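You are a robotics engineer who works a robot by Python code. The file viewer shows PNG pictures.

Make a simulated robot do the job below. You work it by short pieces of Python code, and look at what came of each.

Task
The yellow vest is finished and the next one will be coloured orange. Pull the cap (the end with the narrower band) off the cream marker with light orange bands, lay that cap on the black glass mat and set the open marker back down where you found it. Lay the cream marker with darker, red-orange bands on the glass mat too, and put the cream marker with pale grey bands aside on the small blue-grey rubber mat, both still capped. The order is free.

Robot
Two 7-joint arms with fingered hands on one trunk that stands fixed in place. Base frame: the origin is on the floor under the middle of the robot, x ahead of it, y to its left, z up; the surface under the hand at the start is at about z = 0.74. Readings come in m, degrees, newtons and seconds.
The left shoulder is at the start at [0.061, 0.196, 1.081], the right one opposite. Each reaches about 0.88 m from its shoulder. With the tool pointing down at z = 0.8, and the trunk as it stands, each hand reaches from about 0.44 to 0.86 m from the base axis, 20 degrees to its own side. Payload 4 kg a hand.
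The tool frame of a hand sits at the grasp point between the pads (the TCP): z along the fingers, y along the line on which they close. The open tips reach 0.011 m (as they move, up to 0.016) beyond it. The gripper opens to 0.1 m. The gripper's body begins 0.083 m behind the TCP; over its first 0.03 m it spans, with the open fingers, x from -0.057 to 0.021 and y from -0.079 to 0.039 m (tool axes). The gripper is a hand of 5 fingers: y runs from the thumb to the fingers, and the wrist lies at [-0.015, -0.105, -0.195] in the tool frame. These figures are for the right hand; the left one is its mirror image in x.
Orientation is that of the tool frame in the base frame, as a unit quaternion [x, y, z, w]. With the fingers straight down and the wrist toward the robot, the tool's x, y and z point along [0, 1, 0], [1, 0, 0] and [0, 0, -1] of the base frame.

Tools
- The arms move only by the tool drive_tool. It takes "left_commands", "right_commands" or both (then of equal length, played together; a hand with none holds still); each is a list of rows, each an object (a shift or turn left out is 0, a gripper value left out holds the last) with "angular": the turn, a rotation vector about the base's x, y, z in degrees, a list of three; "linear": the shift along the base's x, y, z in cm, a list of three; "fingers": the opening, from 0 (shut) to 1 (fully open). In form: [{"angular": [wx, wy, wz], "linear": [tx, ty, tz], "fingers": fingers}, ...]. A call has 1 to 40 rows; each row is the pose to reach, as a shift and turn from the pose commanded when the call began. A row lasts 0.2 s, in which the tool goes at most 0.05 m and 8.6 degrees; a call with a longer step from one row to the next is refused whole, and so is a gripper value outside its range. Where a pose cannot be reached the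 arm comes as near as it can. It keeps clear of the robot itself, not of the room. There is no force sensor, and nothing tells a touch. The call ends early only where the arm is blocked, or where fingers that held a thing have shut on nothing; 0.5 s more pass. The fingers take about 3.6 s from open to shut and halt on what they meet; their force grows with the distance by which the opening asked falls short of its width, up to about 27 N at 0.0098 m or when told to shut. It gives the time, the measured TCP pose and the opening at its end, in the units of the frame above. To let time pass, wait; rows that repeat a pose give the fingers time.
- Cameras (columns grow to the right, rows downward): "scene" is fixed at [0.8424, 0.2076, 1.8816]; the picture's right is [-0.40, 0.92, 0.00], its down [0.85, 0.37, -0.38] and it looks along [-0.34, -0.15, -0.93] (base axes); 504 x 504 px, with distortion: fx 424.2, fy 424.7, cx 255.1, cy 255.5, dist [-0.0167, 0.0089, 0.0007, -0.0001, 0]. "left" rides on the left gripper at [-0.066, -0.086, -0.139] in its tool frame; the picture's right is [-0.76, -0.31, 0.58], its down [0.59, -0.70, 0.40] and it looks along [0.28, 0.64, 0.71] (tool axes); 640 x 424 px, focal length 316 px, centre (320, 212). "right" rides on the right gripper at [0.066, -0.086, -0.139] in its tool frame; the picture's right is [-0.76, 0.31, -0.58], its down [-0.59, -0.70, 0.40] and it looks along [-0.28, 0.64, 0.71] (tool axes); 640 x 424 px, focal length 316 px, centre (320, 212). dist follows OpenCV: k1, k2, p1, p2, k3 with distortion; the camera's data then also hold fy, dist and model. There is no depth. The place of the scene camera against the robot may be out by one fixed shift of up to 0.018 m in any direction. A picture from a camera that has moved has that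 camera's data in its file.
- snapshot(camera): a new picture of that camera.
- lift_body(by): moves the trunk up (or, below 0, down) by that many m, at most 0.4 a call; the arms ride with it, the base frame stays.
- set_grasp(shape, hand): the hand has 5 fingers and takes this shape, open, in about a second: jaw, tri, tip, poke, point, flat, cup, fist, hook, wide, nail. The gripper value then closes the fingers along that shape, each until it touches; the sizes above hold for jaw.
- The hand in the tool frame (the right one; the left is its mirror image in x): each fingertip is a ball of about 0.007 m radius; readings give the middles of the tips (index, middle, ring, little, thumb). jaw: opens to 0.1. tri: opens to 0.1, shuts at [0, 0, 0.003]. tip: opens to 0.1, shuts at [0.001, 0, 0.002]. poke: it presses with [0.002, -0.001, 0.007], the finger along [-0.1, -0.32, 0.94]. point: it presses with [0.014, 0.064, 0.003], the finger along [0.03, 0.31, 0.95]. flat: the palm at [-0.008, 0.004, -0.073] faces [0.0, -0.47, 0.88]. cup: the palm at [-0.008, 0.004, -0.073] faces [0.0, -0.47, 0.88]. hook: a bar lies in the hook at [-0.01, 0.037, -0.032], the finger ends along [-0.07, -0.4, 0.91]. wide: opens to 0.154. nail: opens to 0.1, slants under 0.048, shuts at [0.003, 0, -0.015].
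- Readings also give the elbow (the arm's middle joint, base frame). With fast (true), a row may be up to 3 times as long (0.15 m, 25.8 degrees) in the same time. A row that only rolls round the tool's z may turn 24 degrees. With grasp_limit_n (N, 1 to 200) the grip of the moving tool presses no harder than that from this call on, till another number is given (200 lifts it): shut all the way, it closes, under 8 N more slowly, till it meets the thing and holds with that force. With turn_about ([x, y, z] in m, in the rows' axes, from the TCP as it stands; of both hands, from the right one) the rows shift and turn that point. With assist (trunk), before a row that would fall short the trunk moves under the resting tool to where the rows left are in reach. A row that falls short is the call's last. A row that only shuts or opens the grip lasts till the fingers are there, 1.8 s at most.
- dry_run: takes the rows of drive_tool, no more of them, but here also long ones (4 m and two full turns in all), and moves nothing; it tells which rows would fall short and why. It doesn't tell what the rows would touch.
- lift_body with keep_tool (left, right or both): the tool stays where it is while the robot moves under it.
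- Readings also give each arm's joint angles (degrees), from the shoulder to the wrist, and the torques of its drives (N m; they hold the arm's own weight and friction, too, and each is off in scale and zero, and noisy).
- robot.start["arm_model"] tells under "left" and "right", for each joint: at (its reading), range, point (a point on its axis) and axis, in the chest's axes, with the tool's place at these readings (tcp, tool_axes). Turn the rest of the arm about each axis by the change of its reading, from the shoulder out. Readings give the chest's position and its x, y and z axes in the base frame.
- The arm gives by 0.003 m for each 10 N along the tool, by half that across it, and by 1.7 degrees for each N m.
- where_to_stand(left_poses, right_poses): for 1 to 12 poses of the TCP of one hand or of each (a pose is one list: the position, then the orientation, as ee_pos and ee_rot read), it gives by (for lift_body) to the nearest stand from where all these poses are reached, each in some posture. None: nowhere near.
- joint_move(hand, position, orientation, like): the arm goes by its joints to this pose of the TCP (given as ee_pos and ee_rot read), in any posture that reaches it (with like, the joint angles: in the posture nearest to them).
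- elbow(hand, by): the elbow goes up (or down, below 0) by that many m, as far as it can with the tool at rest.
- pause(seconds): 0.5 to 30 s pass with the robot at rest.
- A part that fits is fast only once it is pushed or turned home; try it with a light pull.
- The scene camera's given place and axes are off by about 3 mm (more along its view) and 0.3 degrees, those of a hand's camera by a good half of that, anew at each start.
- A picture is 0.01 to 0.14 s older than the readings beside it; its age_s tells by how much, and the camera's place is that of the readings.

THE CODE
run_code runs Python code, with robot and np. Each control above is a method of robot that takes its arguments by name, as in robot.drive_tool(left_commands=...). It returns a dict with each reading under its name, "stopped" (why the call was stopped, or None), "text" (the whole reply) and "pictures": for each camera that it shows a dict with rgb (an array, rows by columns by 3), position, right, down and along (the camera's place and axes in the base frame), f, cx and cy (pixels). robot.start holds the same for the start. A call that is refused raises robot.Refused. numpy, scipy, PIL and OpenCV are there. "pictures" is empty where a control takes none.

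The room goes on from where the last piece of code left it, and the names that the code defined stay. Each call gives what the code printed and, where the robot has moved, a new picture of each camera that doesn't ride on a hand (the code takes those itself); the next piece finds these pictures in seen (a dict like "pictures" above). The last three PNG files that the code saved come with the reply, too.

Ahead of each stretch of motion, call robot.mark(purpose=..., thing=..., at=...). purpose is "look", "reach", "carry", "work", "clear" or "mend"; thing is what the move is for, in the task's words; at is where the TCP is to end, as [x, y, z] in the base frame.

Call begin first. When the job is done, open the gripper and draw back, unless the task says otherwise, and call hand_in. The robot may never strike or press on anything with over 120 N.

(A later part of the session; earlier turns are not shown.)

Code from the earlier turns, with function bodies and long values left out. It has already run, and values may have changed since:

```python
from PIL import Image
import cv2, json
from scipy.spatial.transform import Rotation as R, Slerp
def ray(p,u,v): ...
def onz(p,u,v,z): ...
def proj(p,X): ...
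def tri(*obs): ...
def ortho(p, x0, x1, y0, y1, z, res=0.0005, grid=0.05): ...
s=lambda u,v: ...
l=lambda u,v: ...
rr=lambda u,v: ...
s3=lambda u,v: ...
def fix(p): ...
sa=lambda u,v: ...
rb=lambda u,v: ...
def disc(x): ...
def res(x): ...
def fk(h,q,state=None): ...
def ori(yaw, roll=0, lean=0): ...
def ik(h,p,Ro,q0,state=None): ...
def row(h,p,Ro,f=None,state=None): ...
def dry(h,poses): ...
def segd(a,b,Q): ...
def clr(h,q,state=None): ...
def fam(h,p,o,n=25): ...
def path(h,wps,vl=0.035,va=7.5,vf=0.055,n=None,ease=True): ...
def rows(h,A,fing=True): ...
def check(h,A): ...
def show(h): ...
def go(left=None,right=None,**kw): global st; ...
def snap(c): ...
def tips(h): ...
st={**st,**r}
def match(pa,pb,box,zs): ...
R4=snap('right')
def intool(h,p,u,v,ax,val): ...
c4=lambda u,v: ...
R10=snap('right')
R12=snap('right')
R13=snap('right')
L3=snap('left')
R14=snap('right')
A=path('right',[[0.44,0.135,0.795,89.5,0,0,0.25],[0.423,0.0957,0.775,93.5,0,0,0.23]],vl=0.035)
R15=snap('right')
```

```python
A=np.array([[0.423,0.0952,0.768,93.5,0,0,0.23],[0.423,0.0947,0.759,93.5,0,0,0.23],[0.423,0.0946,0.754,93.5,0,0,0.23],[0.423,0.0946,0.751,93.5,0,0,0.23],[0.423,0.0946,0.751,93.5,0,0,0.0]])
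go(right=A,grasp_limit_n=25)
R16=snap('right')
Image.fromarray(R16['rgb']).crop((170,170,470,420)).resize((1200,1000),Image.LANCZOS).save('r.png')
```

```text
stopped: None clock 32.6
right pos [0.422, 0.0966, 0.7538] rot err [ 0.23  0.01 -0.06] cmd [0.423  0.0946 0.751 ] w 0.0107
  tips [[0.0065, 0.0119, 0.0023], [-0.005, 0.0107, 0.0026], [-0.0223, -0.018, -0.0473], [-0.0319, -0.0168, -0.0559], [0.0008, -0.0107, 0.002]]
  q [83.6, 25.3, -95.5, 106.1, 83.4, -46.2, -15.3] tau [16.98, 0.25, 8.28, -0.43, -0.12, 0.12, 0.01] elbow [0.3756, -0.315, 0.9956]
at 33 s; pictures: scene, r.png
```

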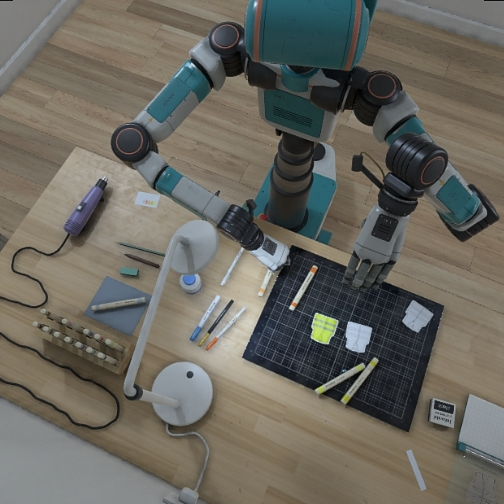

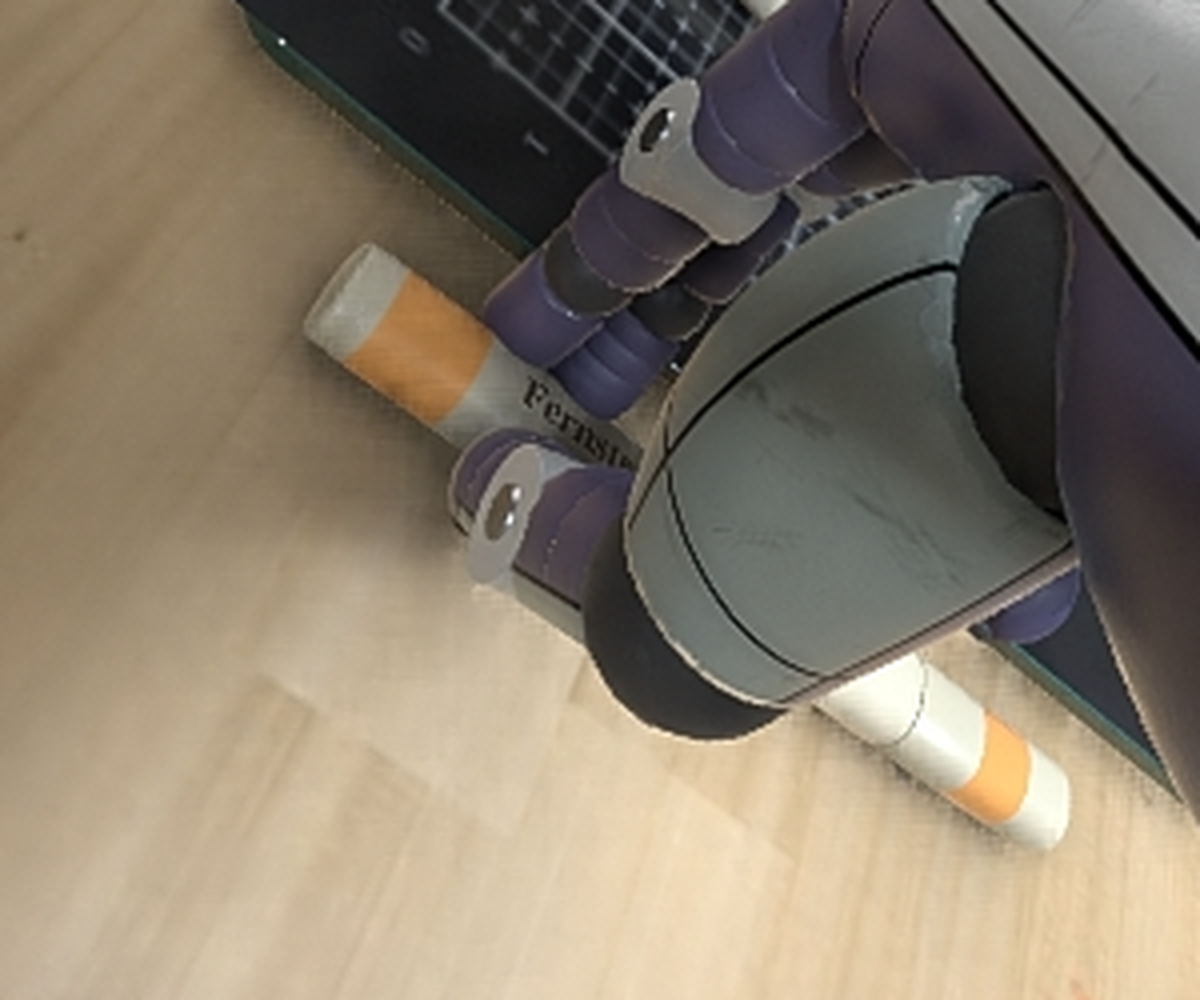

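```python
def camtool(h,p):
    Rm=R.from_quat(st[h+'_ee_rot']).inv()
    return dict(position=Rm.apply(p['position']-st[h+'_ee_pos']),right=Rm.apply(p['right']),down=Rm.apply(p['down']),along=Rm.apply(p['along']),f=p['f'],cx=p['cx'],cy=p['cy'])
CR=camtool('right',R16);print(CR)
def overlay(C,rgb,tp,lines=(),box=(230,200,380,340),k=6):
    im=np.array(Image.fromarray(rgb).crop(box).resize(((box[2]-box[0])*k,(box[3]-box[1])*k),Image.LANCZOS))
    f=lambda X:tuple(int(round(a)) for a in (proj(C,np.array(X,float))[0]-box[:2]+.5)*k-.5)
    for t in tp:
        rad=0.007*C['f']/((np.array(t)-C['position'])@C['along'])*k
        cv2.circle(im,f(t),int(rad),(0,255,0),1);cv2.circle(im,f(t),2,(0,255,0),-1)
    for a,b in lines:cv2.line(im,f(a),f(b),(255,0,0),1)
    return im
ln=[([0.05,0,z],[-0.12,0,z]) for z in(0,0.005,0.010)]
a=overlay(CR,R10['rgb'],[[0.0085,0.0205,0.0035],[-0.009,0.0203,0.0033],[0.0,-0.0215,0.0027]],ln,k=5)
b=overlay(CR,R16['rgb'],[st['right_fingertips'][i] for i in(0,1,4)],ln,k=5)
c=overlay(CR,R12['rgb'],[[0.0077,0.0121,0.0037],[-0.0091,0.0114,0.0036],[0.0007,-0.0133,0.003]],ln,k=5)
d=overlay(CR,R4['rgb'],[[0.0096,0.0157,0.0026],[-0.0091,0.0153,0.0034],[0.0007,-0.0105,0.0005]],ln,k=5)
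Image.fromarray(np.vstack([np.hstack([a,b]),np.hstack([c,d])])).save('a.png')
L4=snap('left');Image.fromarray(L4['rgb']).crop((440,170,640,424)).resize((1000,1270),Image.LANCZOS).save('l.png')
```

```text
{'position': array([ 0.0641, -0.0867, -0.1381]), 'right': array([-0.7564,  0.3073, -0.5774]), 'down': array([-0.5898, -0.7022,  0.399 ]), 'along': array([-0.2828,  0.6422,  0.7124]), 'f': 316.5, 'cx': 320.0, 'cy': 212.0}
at 33 s; pictures: a.png, l.png
```

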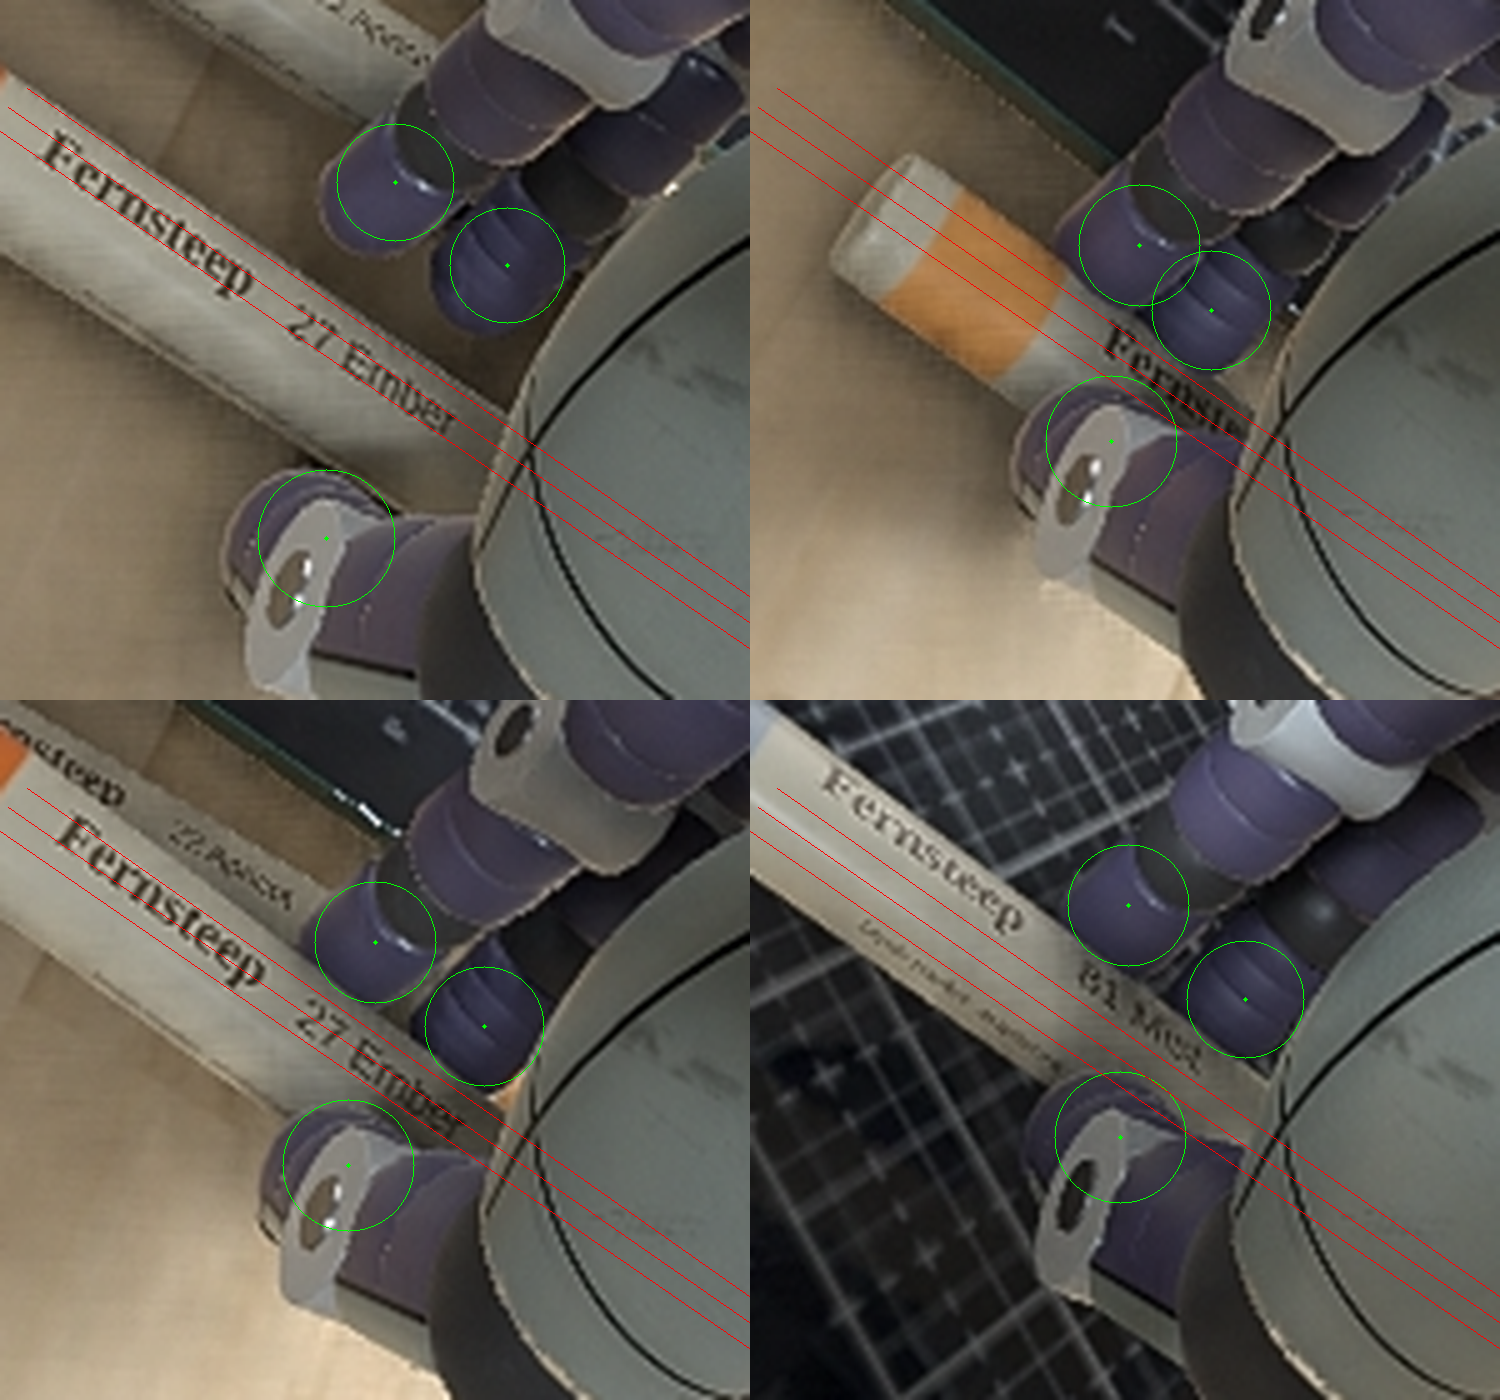

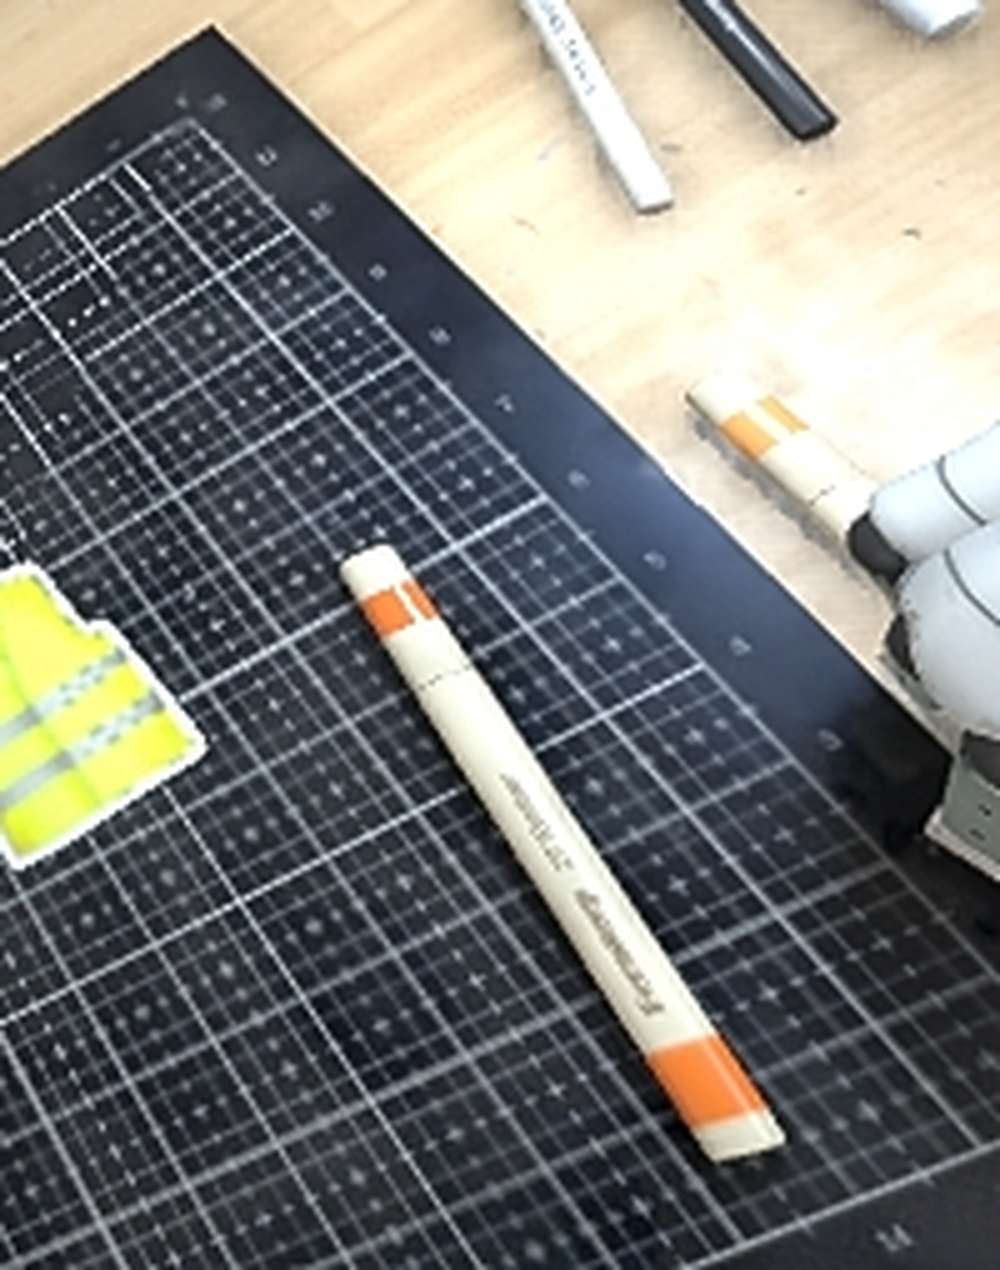

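```python
A=np.array([[0.423,0.0946,0.751,93.5,0,0,0.20],[0.423,0.0944,0.748,93.5,0,0,0.20],[0.423,0.0944,0.748,93.5,0,0,0.0]])
go(right=A,grasp_limit_n=20)
R17=snap('right')
a=overlay(CR,R17['rgb'],[st['right_fingertips'][i] for i in(0,1,4)],ln,box=(220,190,460,400),k=5)
Image.fromarray(a).save('r.png')
```

```text
stopped: None clock 34.9
right pos [0.4229, 0.0952, 0.7529] rot err [ 0.23  0.01 -0.06] cmd [0.423  0.0944 0.748 ] w 0.0093
  tips [[0.0079, 0.011, 0.0029], [-0.0078, 0.0098, 0.0031], [-0.0237, -0.0185, -0.0457], [-0.0314, -0.0166, -0.055], [0.0003, -0.0127, 0.0023]]
  q [83.4, 25.4, -95.6, 106.0, 83.3, -46.2, -15.5] tau [15.12, -0.74, 7.71, -0.98, -0.27, -0.02, -0.14] elbow [0.3734, -0.314, 0.9966]
at 35 s; pictures: scene, r.png
```

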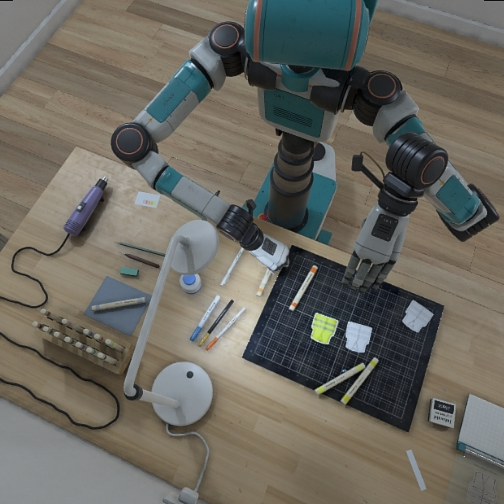

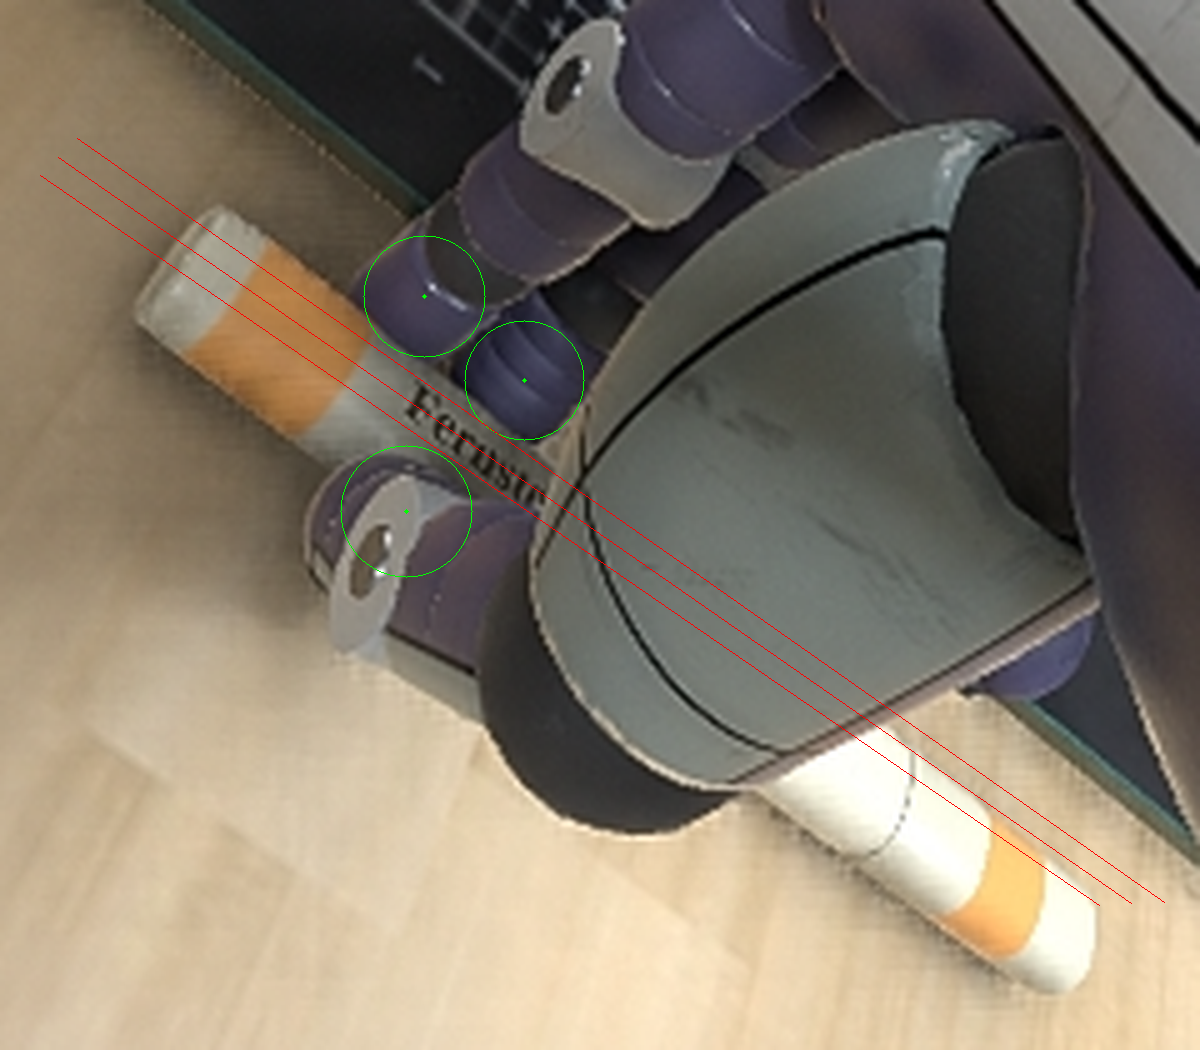

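```python
robot.mark(purpose='carry',thing='cream marker with light orange bands',at=[0.423,0.0944,0.79])
A=np.array([[0.423,0.0944,z,93.5,0,0,0.0] for z in(0.753,0.760,0.768,0.777,0.785,0.79)])
go(right=A)
R18=snap('right');L5=snap('left');S5=snap('scene')
a=overlay(CR,R18['rgb'],[st['right_fingertips'][i] for i in(0,1,4)],ln,box=(220,190,460,400),k=5)
Image.fromarray(a).save('r.png')
Image.fromarray(np.hstack([ortho(p,0.36,0.58,0.05,0.15,0.78,0.0002) for p in(R18,L5,S5)])).save('a.png')
```

```text
stopped: None clock 36.6
right pos [0.4242, 0.0942, 0.7909] rot err [ 0.23  0.01 -0.06] cmd [0.423  0.0944 0.79  ] w 0.0083
  tips [[0.0079, 0.011, 0.0029], [-0.0095, 0.01, 0.0028], [-0.0229, -0.0194, -0.055], [-0.0319, -0.0173, -0.0611], [0.0, -0.0134, 0.0022]]
  q [86.5, 26.1, -92.8, 108.4, 86.1, -49.4, -13.9] tau [16.81, -1.01, 9.74, -0.75, 0.09, 0.49, -0.06] elbow [0.3756, -0.3186, 1.0153]
at 37 s; pictures: scene, r.png, a.png
```

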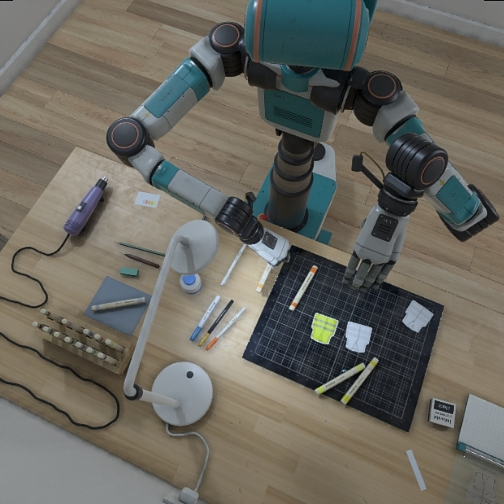

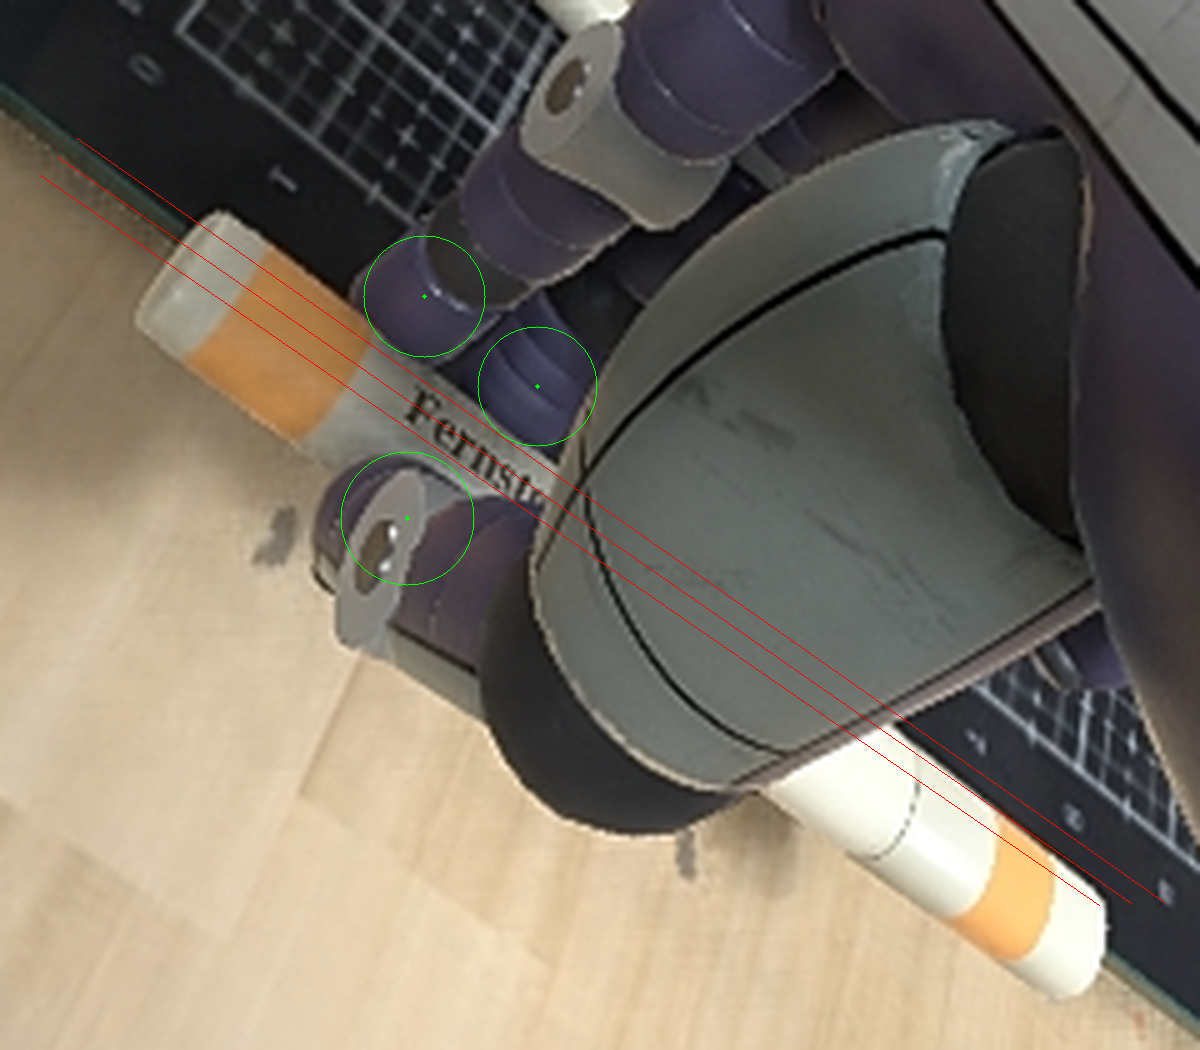

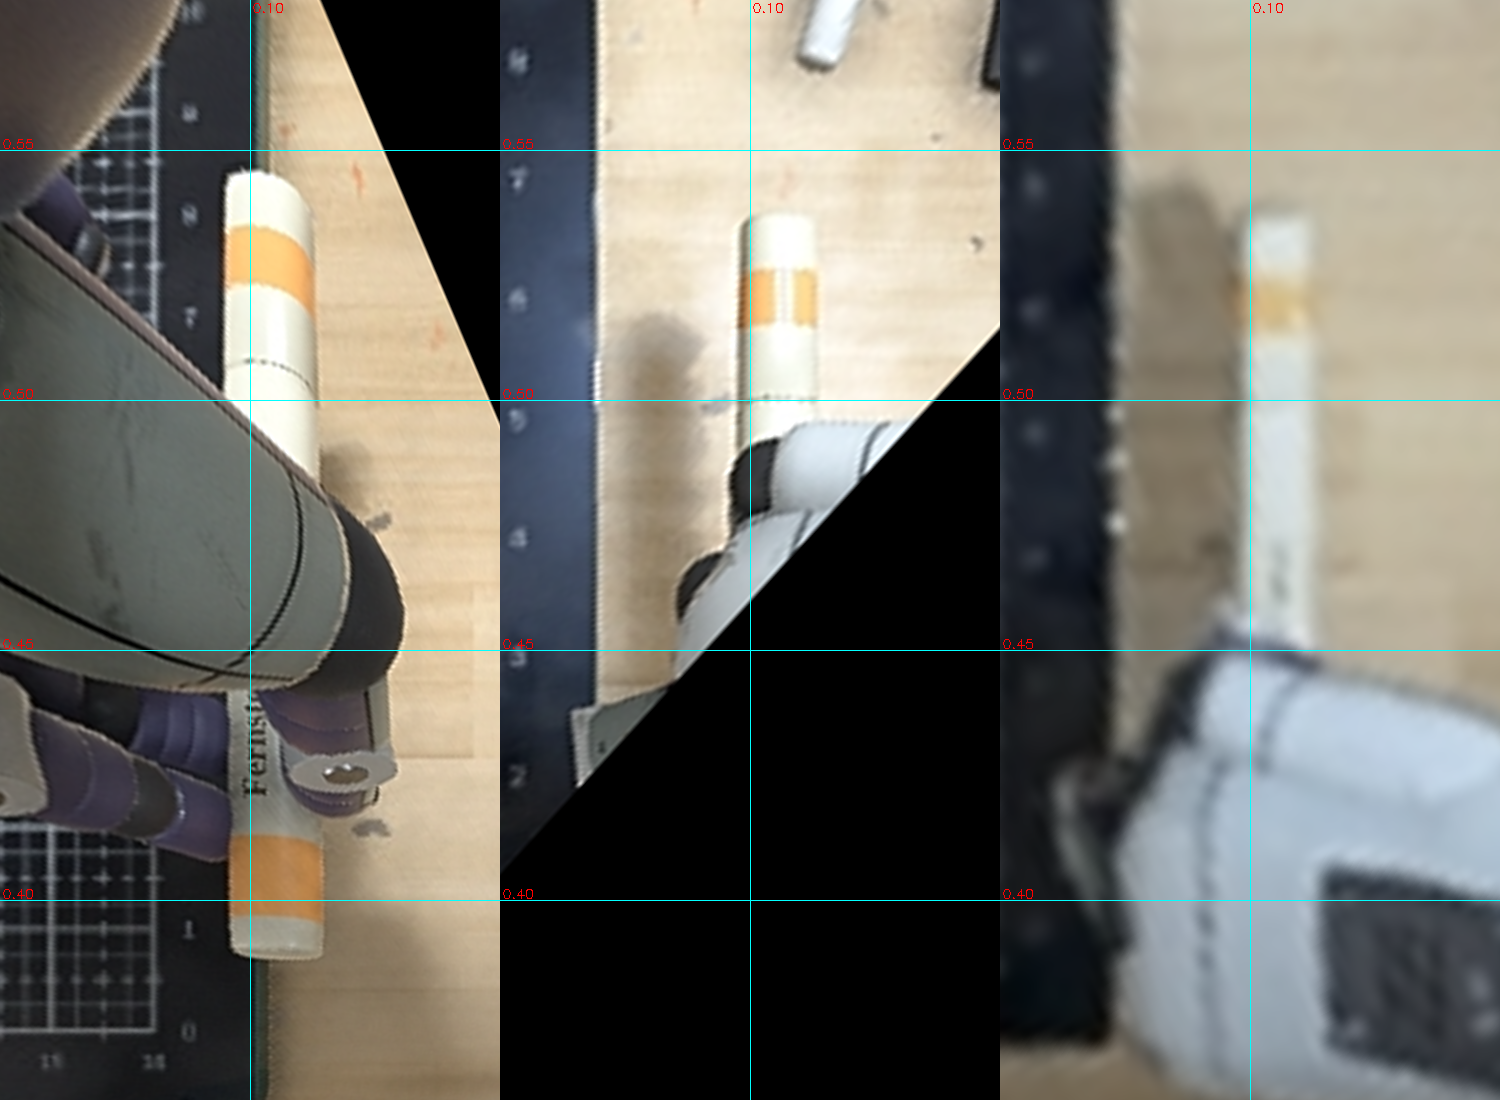

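```python
robot.mark(purpose='reach',thing='cap of the cream marker with light orange bands',at=[0.519,0.0945,0.789])
r=robot.set_grasp(shape='tri',hand='left');st={**st,**r}
A=path('left',[[0.53,0.235,0.96,-45,0,-2,0.68],[0.54,0.135,0.85,-80,0,-4.5,0.42],[0.528,0.0945,0.818,-90,0,-5,0.32]])
check('left',A)
go(left=A)
L6=snap('left');R19=snap('right')
CL=camtool('left',L6);print(CL)
Image.fromarray(L6['rgb']).resize((1280,848),Image.LANCZOS).save('l.png')
Image.fromarray(R19['rgb']).resize((1280,848),Image.LANCZOS).save('r.png')
show('right')
```

```text
15 rows; lamp distance of centre lines {'up': 0.485, 'fore': 0.224, 'hand': 0.223, 'cam': 0.267} q [ 59.  33. -43.  92.  88. -89. -44.]
every row is in reach
left fingertips at the last pose, as now bent (base frame): [[0.519, 0.04, 0.82], [0.536, 0.038, 0.814], [0.556, 0.111, 0.855], [0.567, 0.108, 0.856], [0.527, 0.153, 0.816]]
stopped: None clock 41.2
left pos [0.5281, 0.094, 0.8184] rot err [ 0.12 -0.07  0.11] cmd [0.528  0.0945 0.818 ] w 0.0314
  tips [[-0.0085, 0.0215, 0.0034], [0.0095, 0.0224, 0.0041], [0.0243, -0.0162, -0.0409], [0.0332, -0.0156, -0.0487], [0.0, -0.023, 0.0037]]
  q [62.0, 35.6, -47.2, 92.1, 90.7, -86.0, -43.7] tau [18.13, 2.87, 6.25, 4.01, 0.53, 0.57, 0.09] elbow [0.3107, 0.3781, 0.9299]
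{'position': array([-0.0668, -0.0874, -0.14  ]), 'right': array([-0.758 , -0.3068,  0.5756]), 'down': array([ 0.5883, -0.7028,  0.4001]), 'along': array([0.2818, 0.6419, 0.7132]), 'f': 316.5, 'cx': 320.0, 'cy': 212.0}
right pos [0.4231, 0.0941, 0.791] rot err [ 0.23  0.12 -0.06] cmd [0.423  0.0944 0.79  ] w 0.0083
  tips [[0.0079, 0.011, 0.0029], [-0.0095, 0.01, 0.0028], [-0.0229, -0.0194, -0.055], [-0.0319, -0.0173, -0.0611], [0.0, -0.0134, 0.0022]]
  q [86.5, 26.1, -92.9, 108.5, 86.0, -49.4, -13.8] tau [16.95, -0.28, 9.87, 0.15, 0.01, 0.48, -0.01] elbow [0.3756, -0.3186, 1.0153]
at 41 s; pictures: scene, l.png, r.png
```

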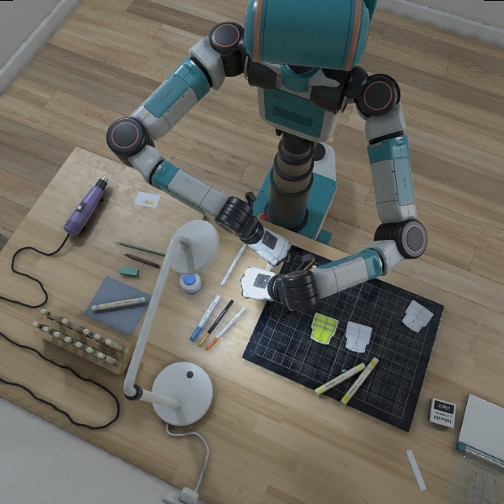

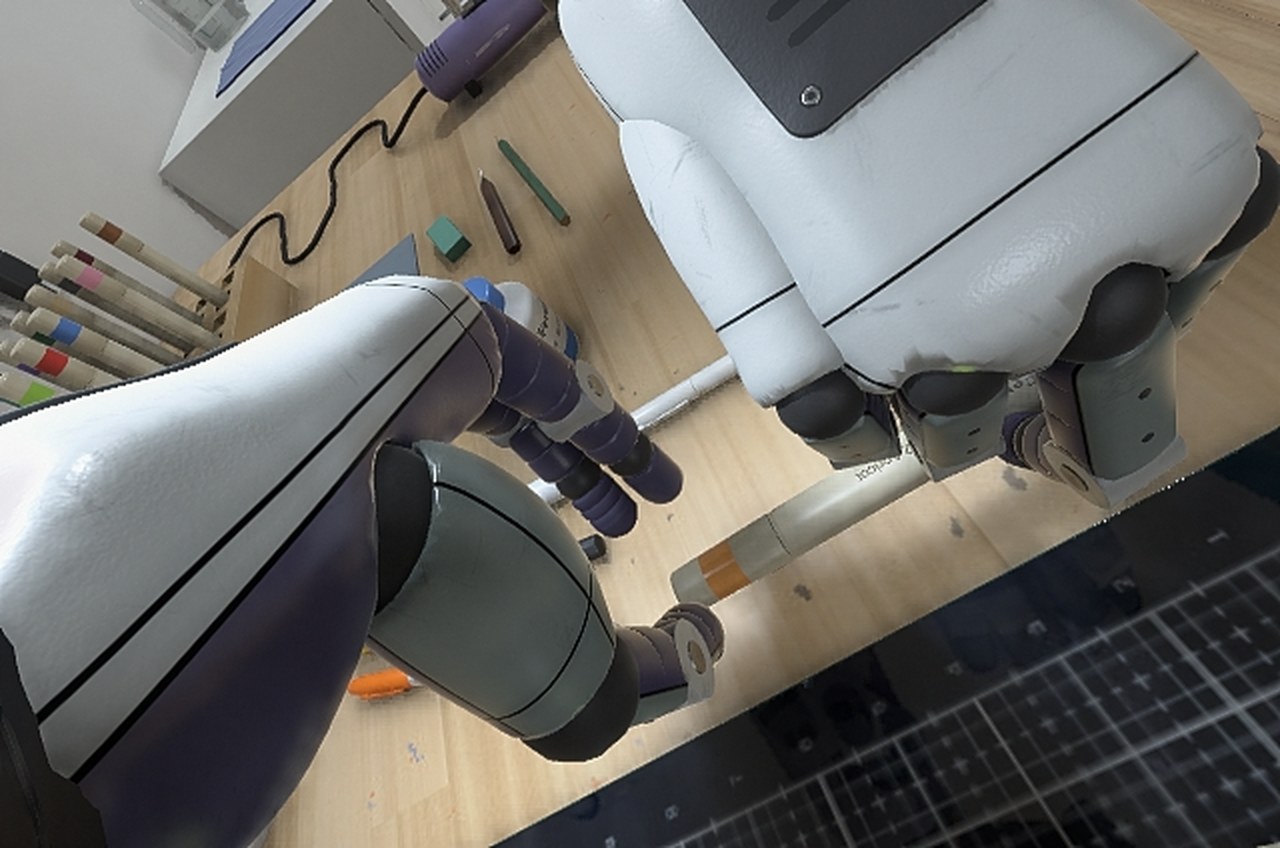

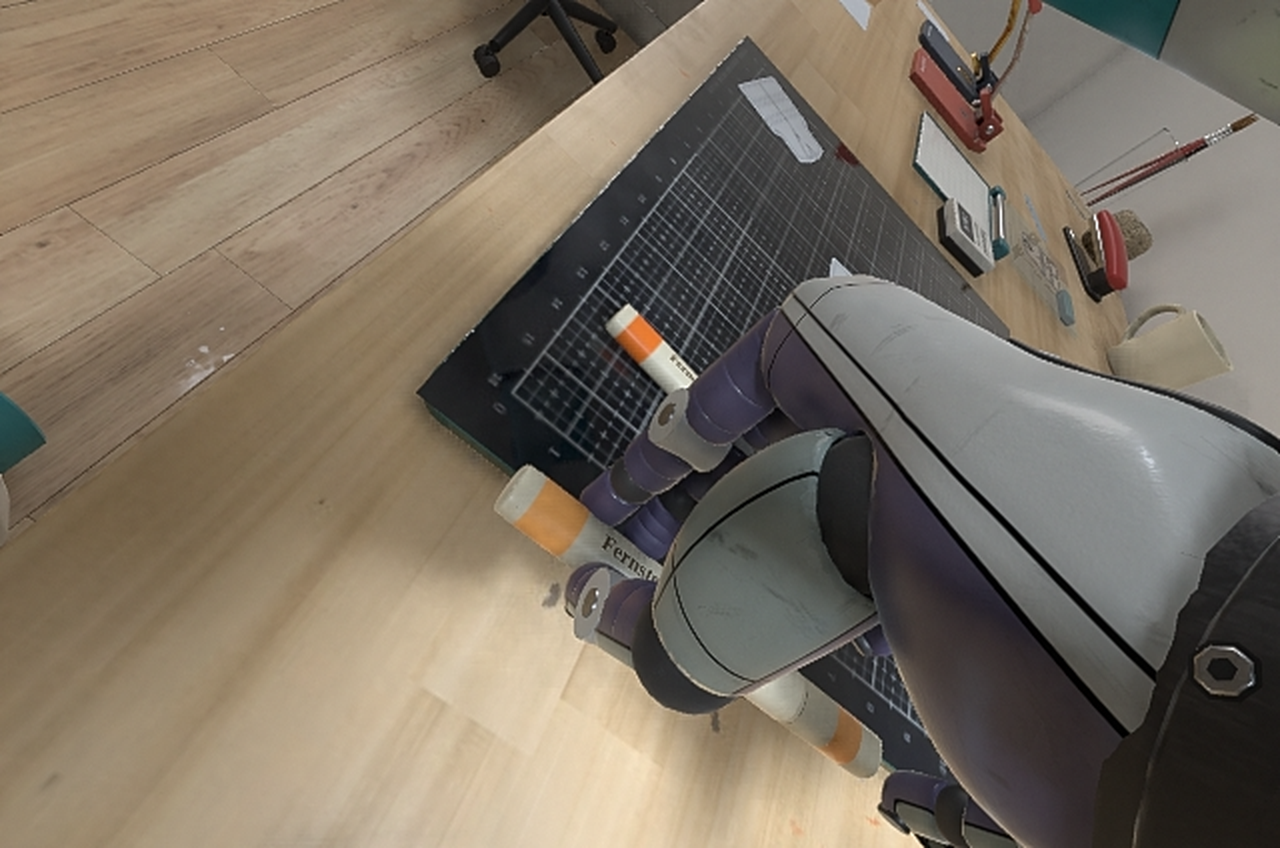

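```python
def band(p,box):
    im=p['rgb'].astype(float);m=np.zeros(im.shape[:2],bool)
    hsv=cv2.cvtColor(p['rgb'],cv2.COLOR_RGB2HSV)
    m[box[1]:box[3],box[0]:box[2]]=True
    m&=(hsv[...,1]>125)&(hsv[...,0]>5)&(hsv[...,0]<22)
    v,u=np.nonzero(m);H=cv2.convexHull(np.stack([u,v],1).astype(np.int32));M=cv2.moments(H);return M['m10']/M['m00'],M['m01']/M['m00']
Image.fromarray(np.hstack([ortho(p,0.46,0.56,0.06,0.13,0.781,0.0001,0.01) for p in(R19,L6)])).save('a.png')
a=overlay(CL,L6['rgb'],[st['left_fingertips'][i] for i in(0,1,4)],box=(270,200,450,370),k=6)
Image.fromarray(a).save('l.png')
print(L6['position'],R19['position'],tips('left'))
b=overlay(R19,R19['rgb'],[tips('left')[i] for i in(0,1)],box=(350,310,520,424),k=6)
Image.fromarray(b).save('r.png')
```

```text
[0.4734 0.181  0.9638] [0.3635 0.0045 0.929 ] [[0.5194 0.0725 0.8157]
 [0.5373 0.0716 0.8135]
 [0.5558 0.1102 0.8571]
 [0.5653 0.1096 0.8641]
 [0.5277 0.117  0.8148]]
at 41 s; pictures: a.png, l.png, r.png
```

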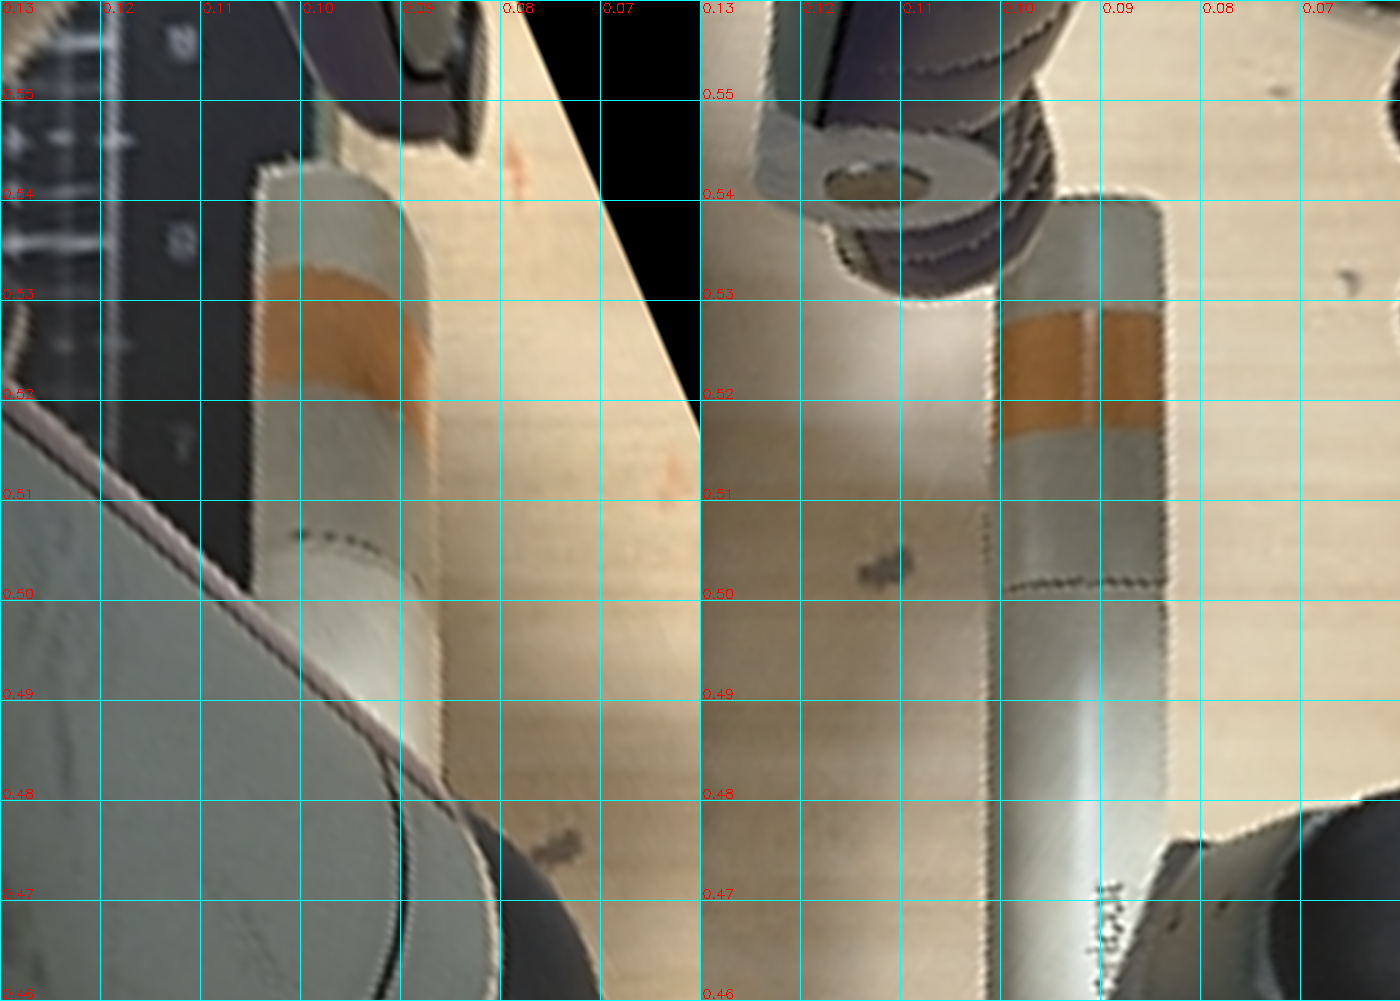

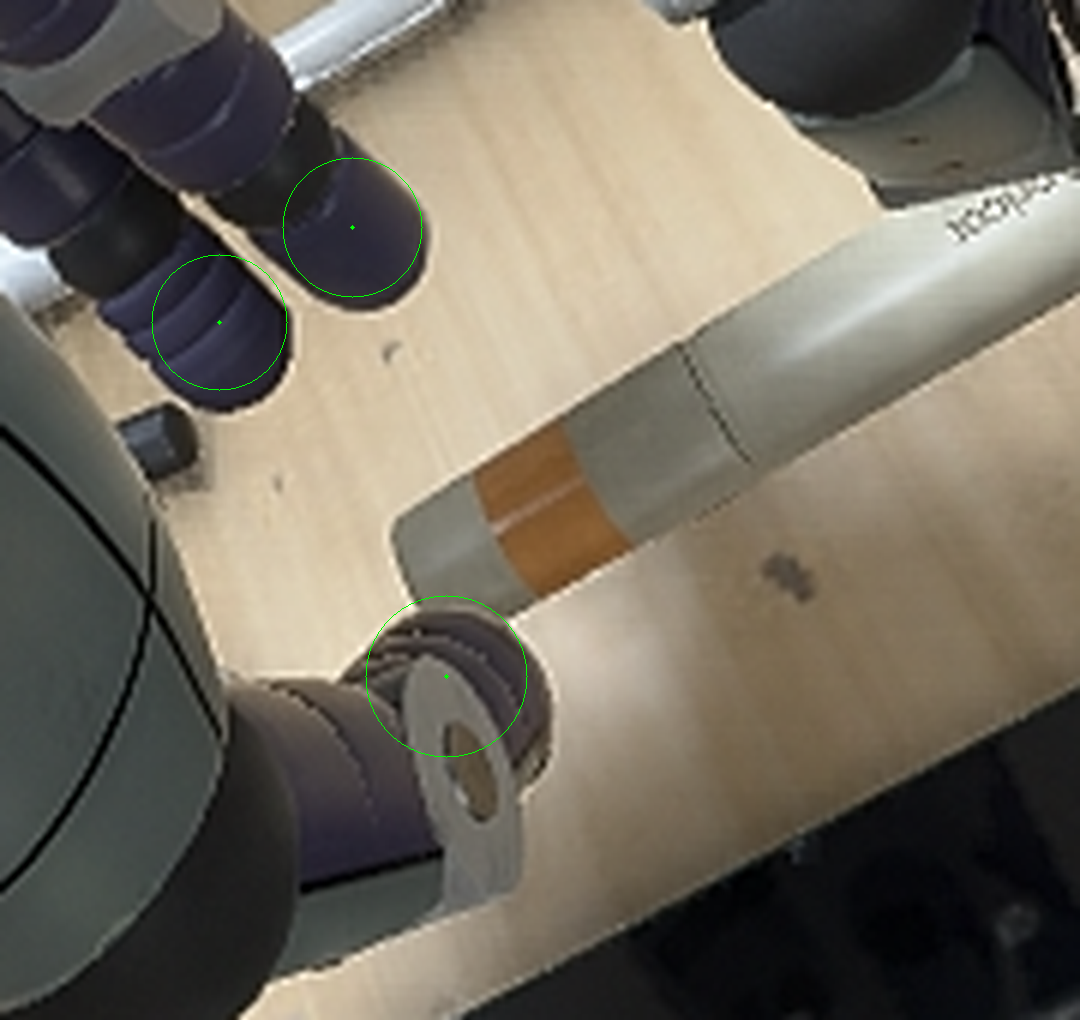

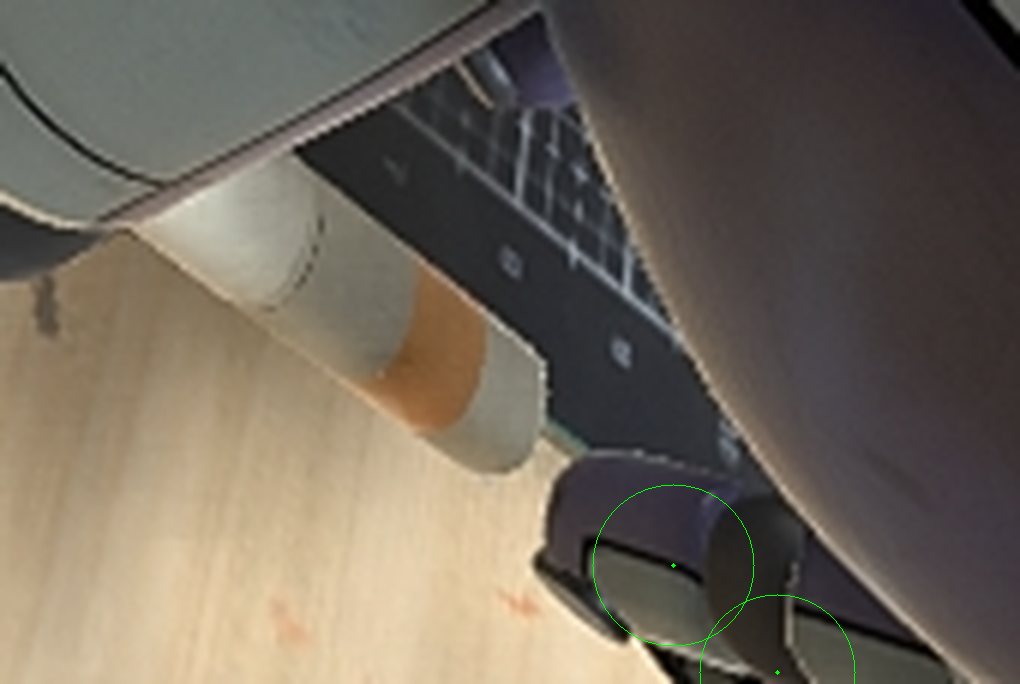

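```python
A=path('left',[[0.5192,0.094,0.7898,-90,0,-5,0.26]],vl=0.014)
A=np.vstack([A,np.r_[A[-1,:6],0.0]])
go(left=A,grasp_limit_n=20)
L7=snap('left');R20=snap('right')
Image.fromarray(overlay(CL,L7['rgb'],[st['left_fingertips'][i] for i in(0,1,4)],[([-0.05,0,z],[0.03,0,z]) for z in(0,0.005,0.01)],box=(270,190,450,360),k=6)).save('l.png')
Image.fromarray(overlay(CR,R20['rgb'],[],box=(230,200,500,424),k=5)).save('r.png')
show('right')
```

```text
stopped: None clock 44.0
left pos [0.52, 0.0938, 0.79] rot err [0.01 0.04 0.23] cmd [0.5192 0.094  0.7898] w 0.0081
  tips [[-0.0081, 0.0113, 0.0036], [0.007, 0.0107, 0.0037], [0.023, -0.0186, -0.0465], [0.0312, -0.0172, -0.0559], [0.0003, -0.0123, 0.0031]]
  q [59.5, 36.9, -49.0, 93.1, 90.0, -82.7, -44.9] tau [17.76, 3.32, 6.24, 4.14, 0.43, 0.51, 0.04] elbow [0.2985, 0.3855, 0.9146]
right pos [0.423, 0.0942, 0.791] rot err [0.23 0.12 0.05] cmd [0.423  0.0944 0.79  ] w 0.0087
  tips [[0.0079, 0.011, 0.0029], [-0.0095, 0.01, 0.0028], [-0.0229, -0.0194, -0.055], [-0.0319, -0.0173, -0.0611], [0.0, -0.0134, 0.0022]]
  q [86.5, 26.1, -92.9, 108.5, 86.0, -49.4, -13.9] tau [16.71, 0.35, 9.52, -0.02, -0.02, 0.47, 0.08] elbow [0.3756, -0.3186, 1.0153]
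at 44 s; pictures: scene, l.png, r.png
```

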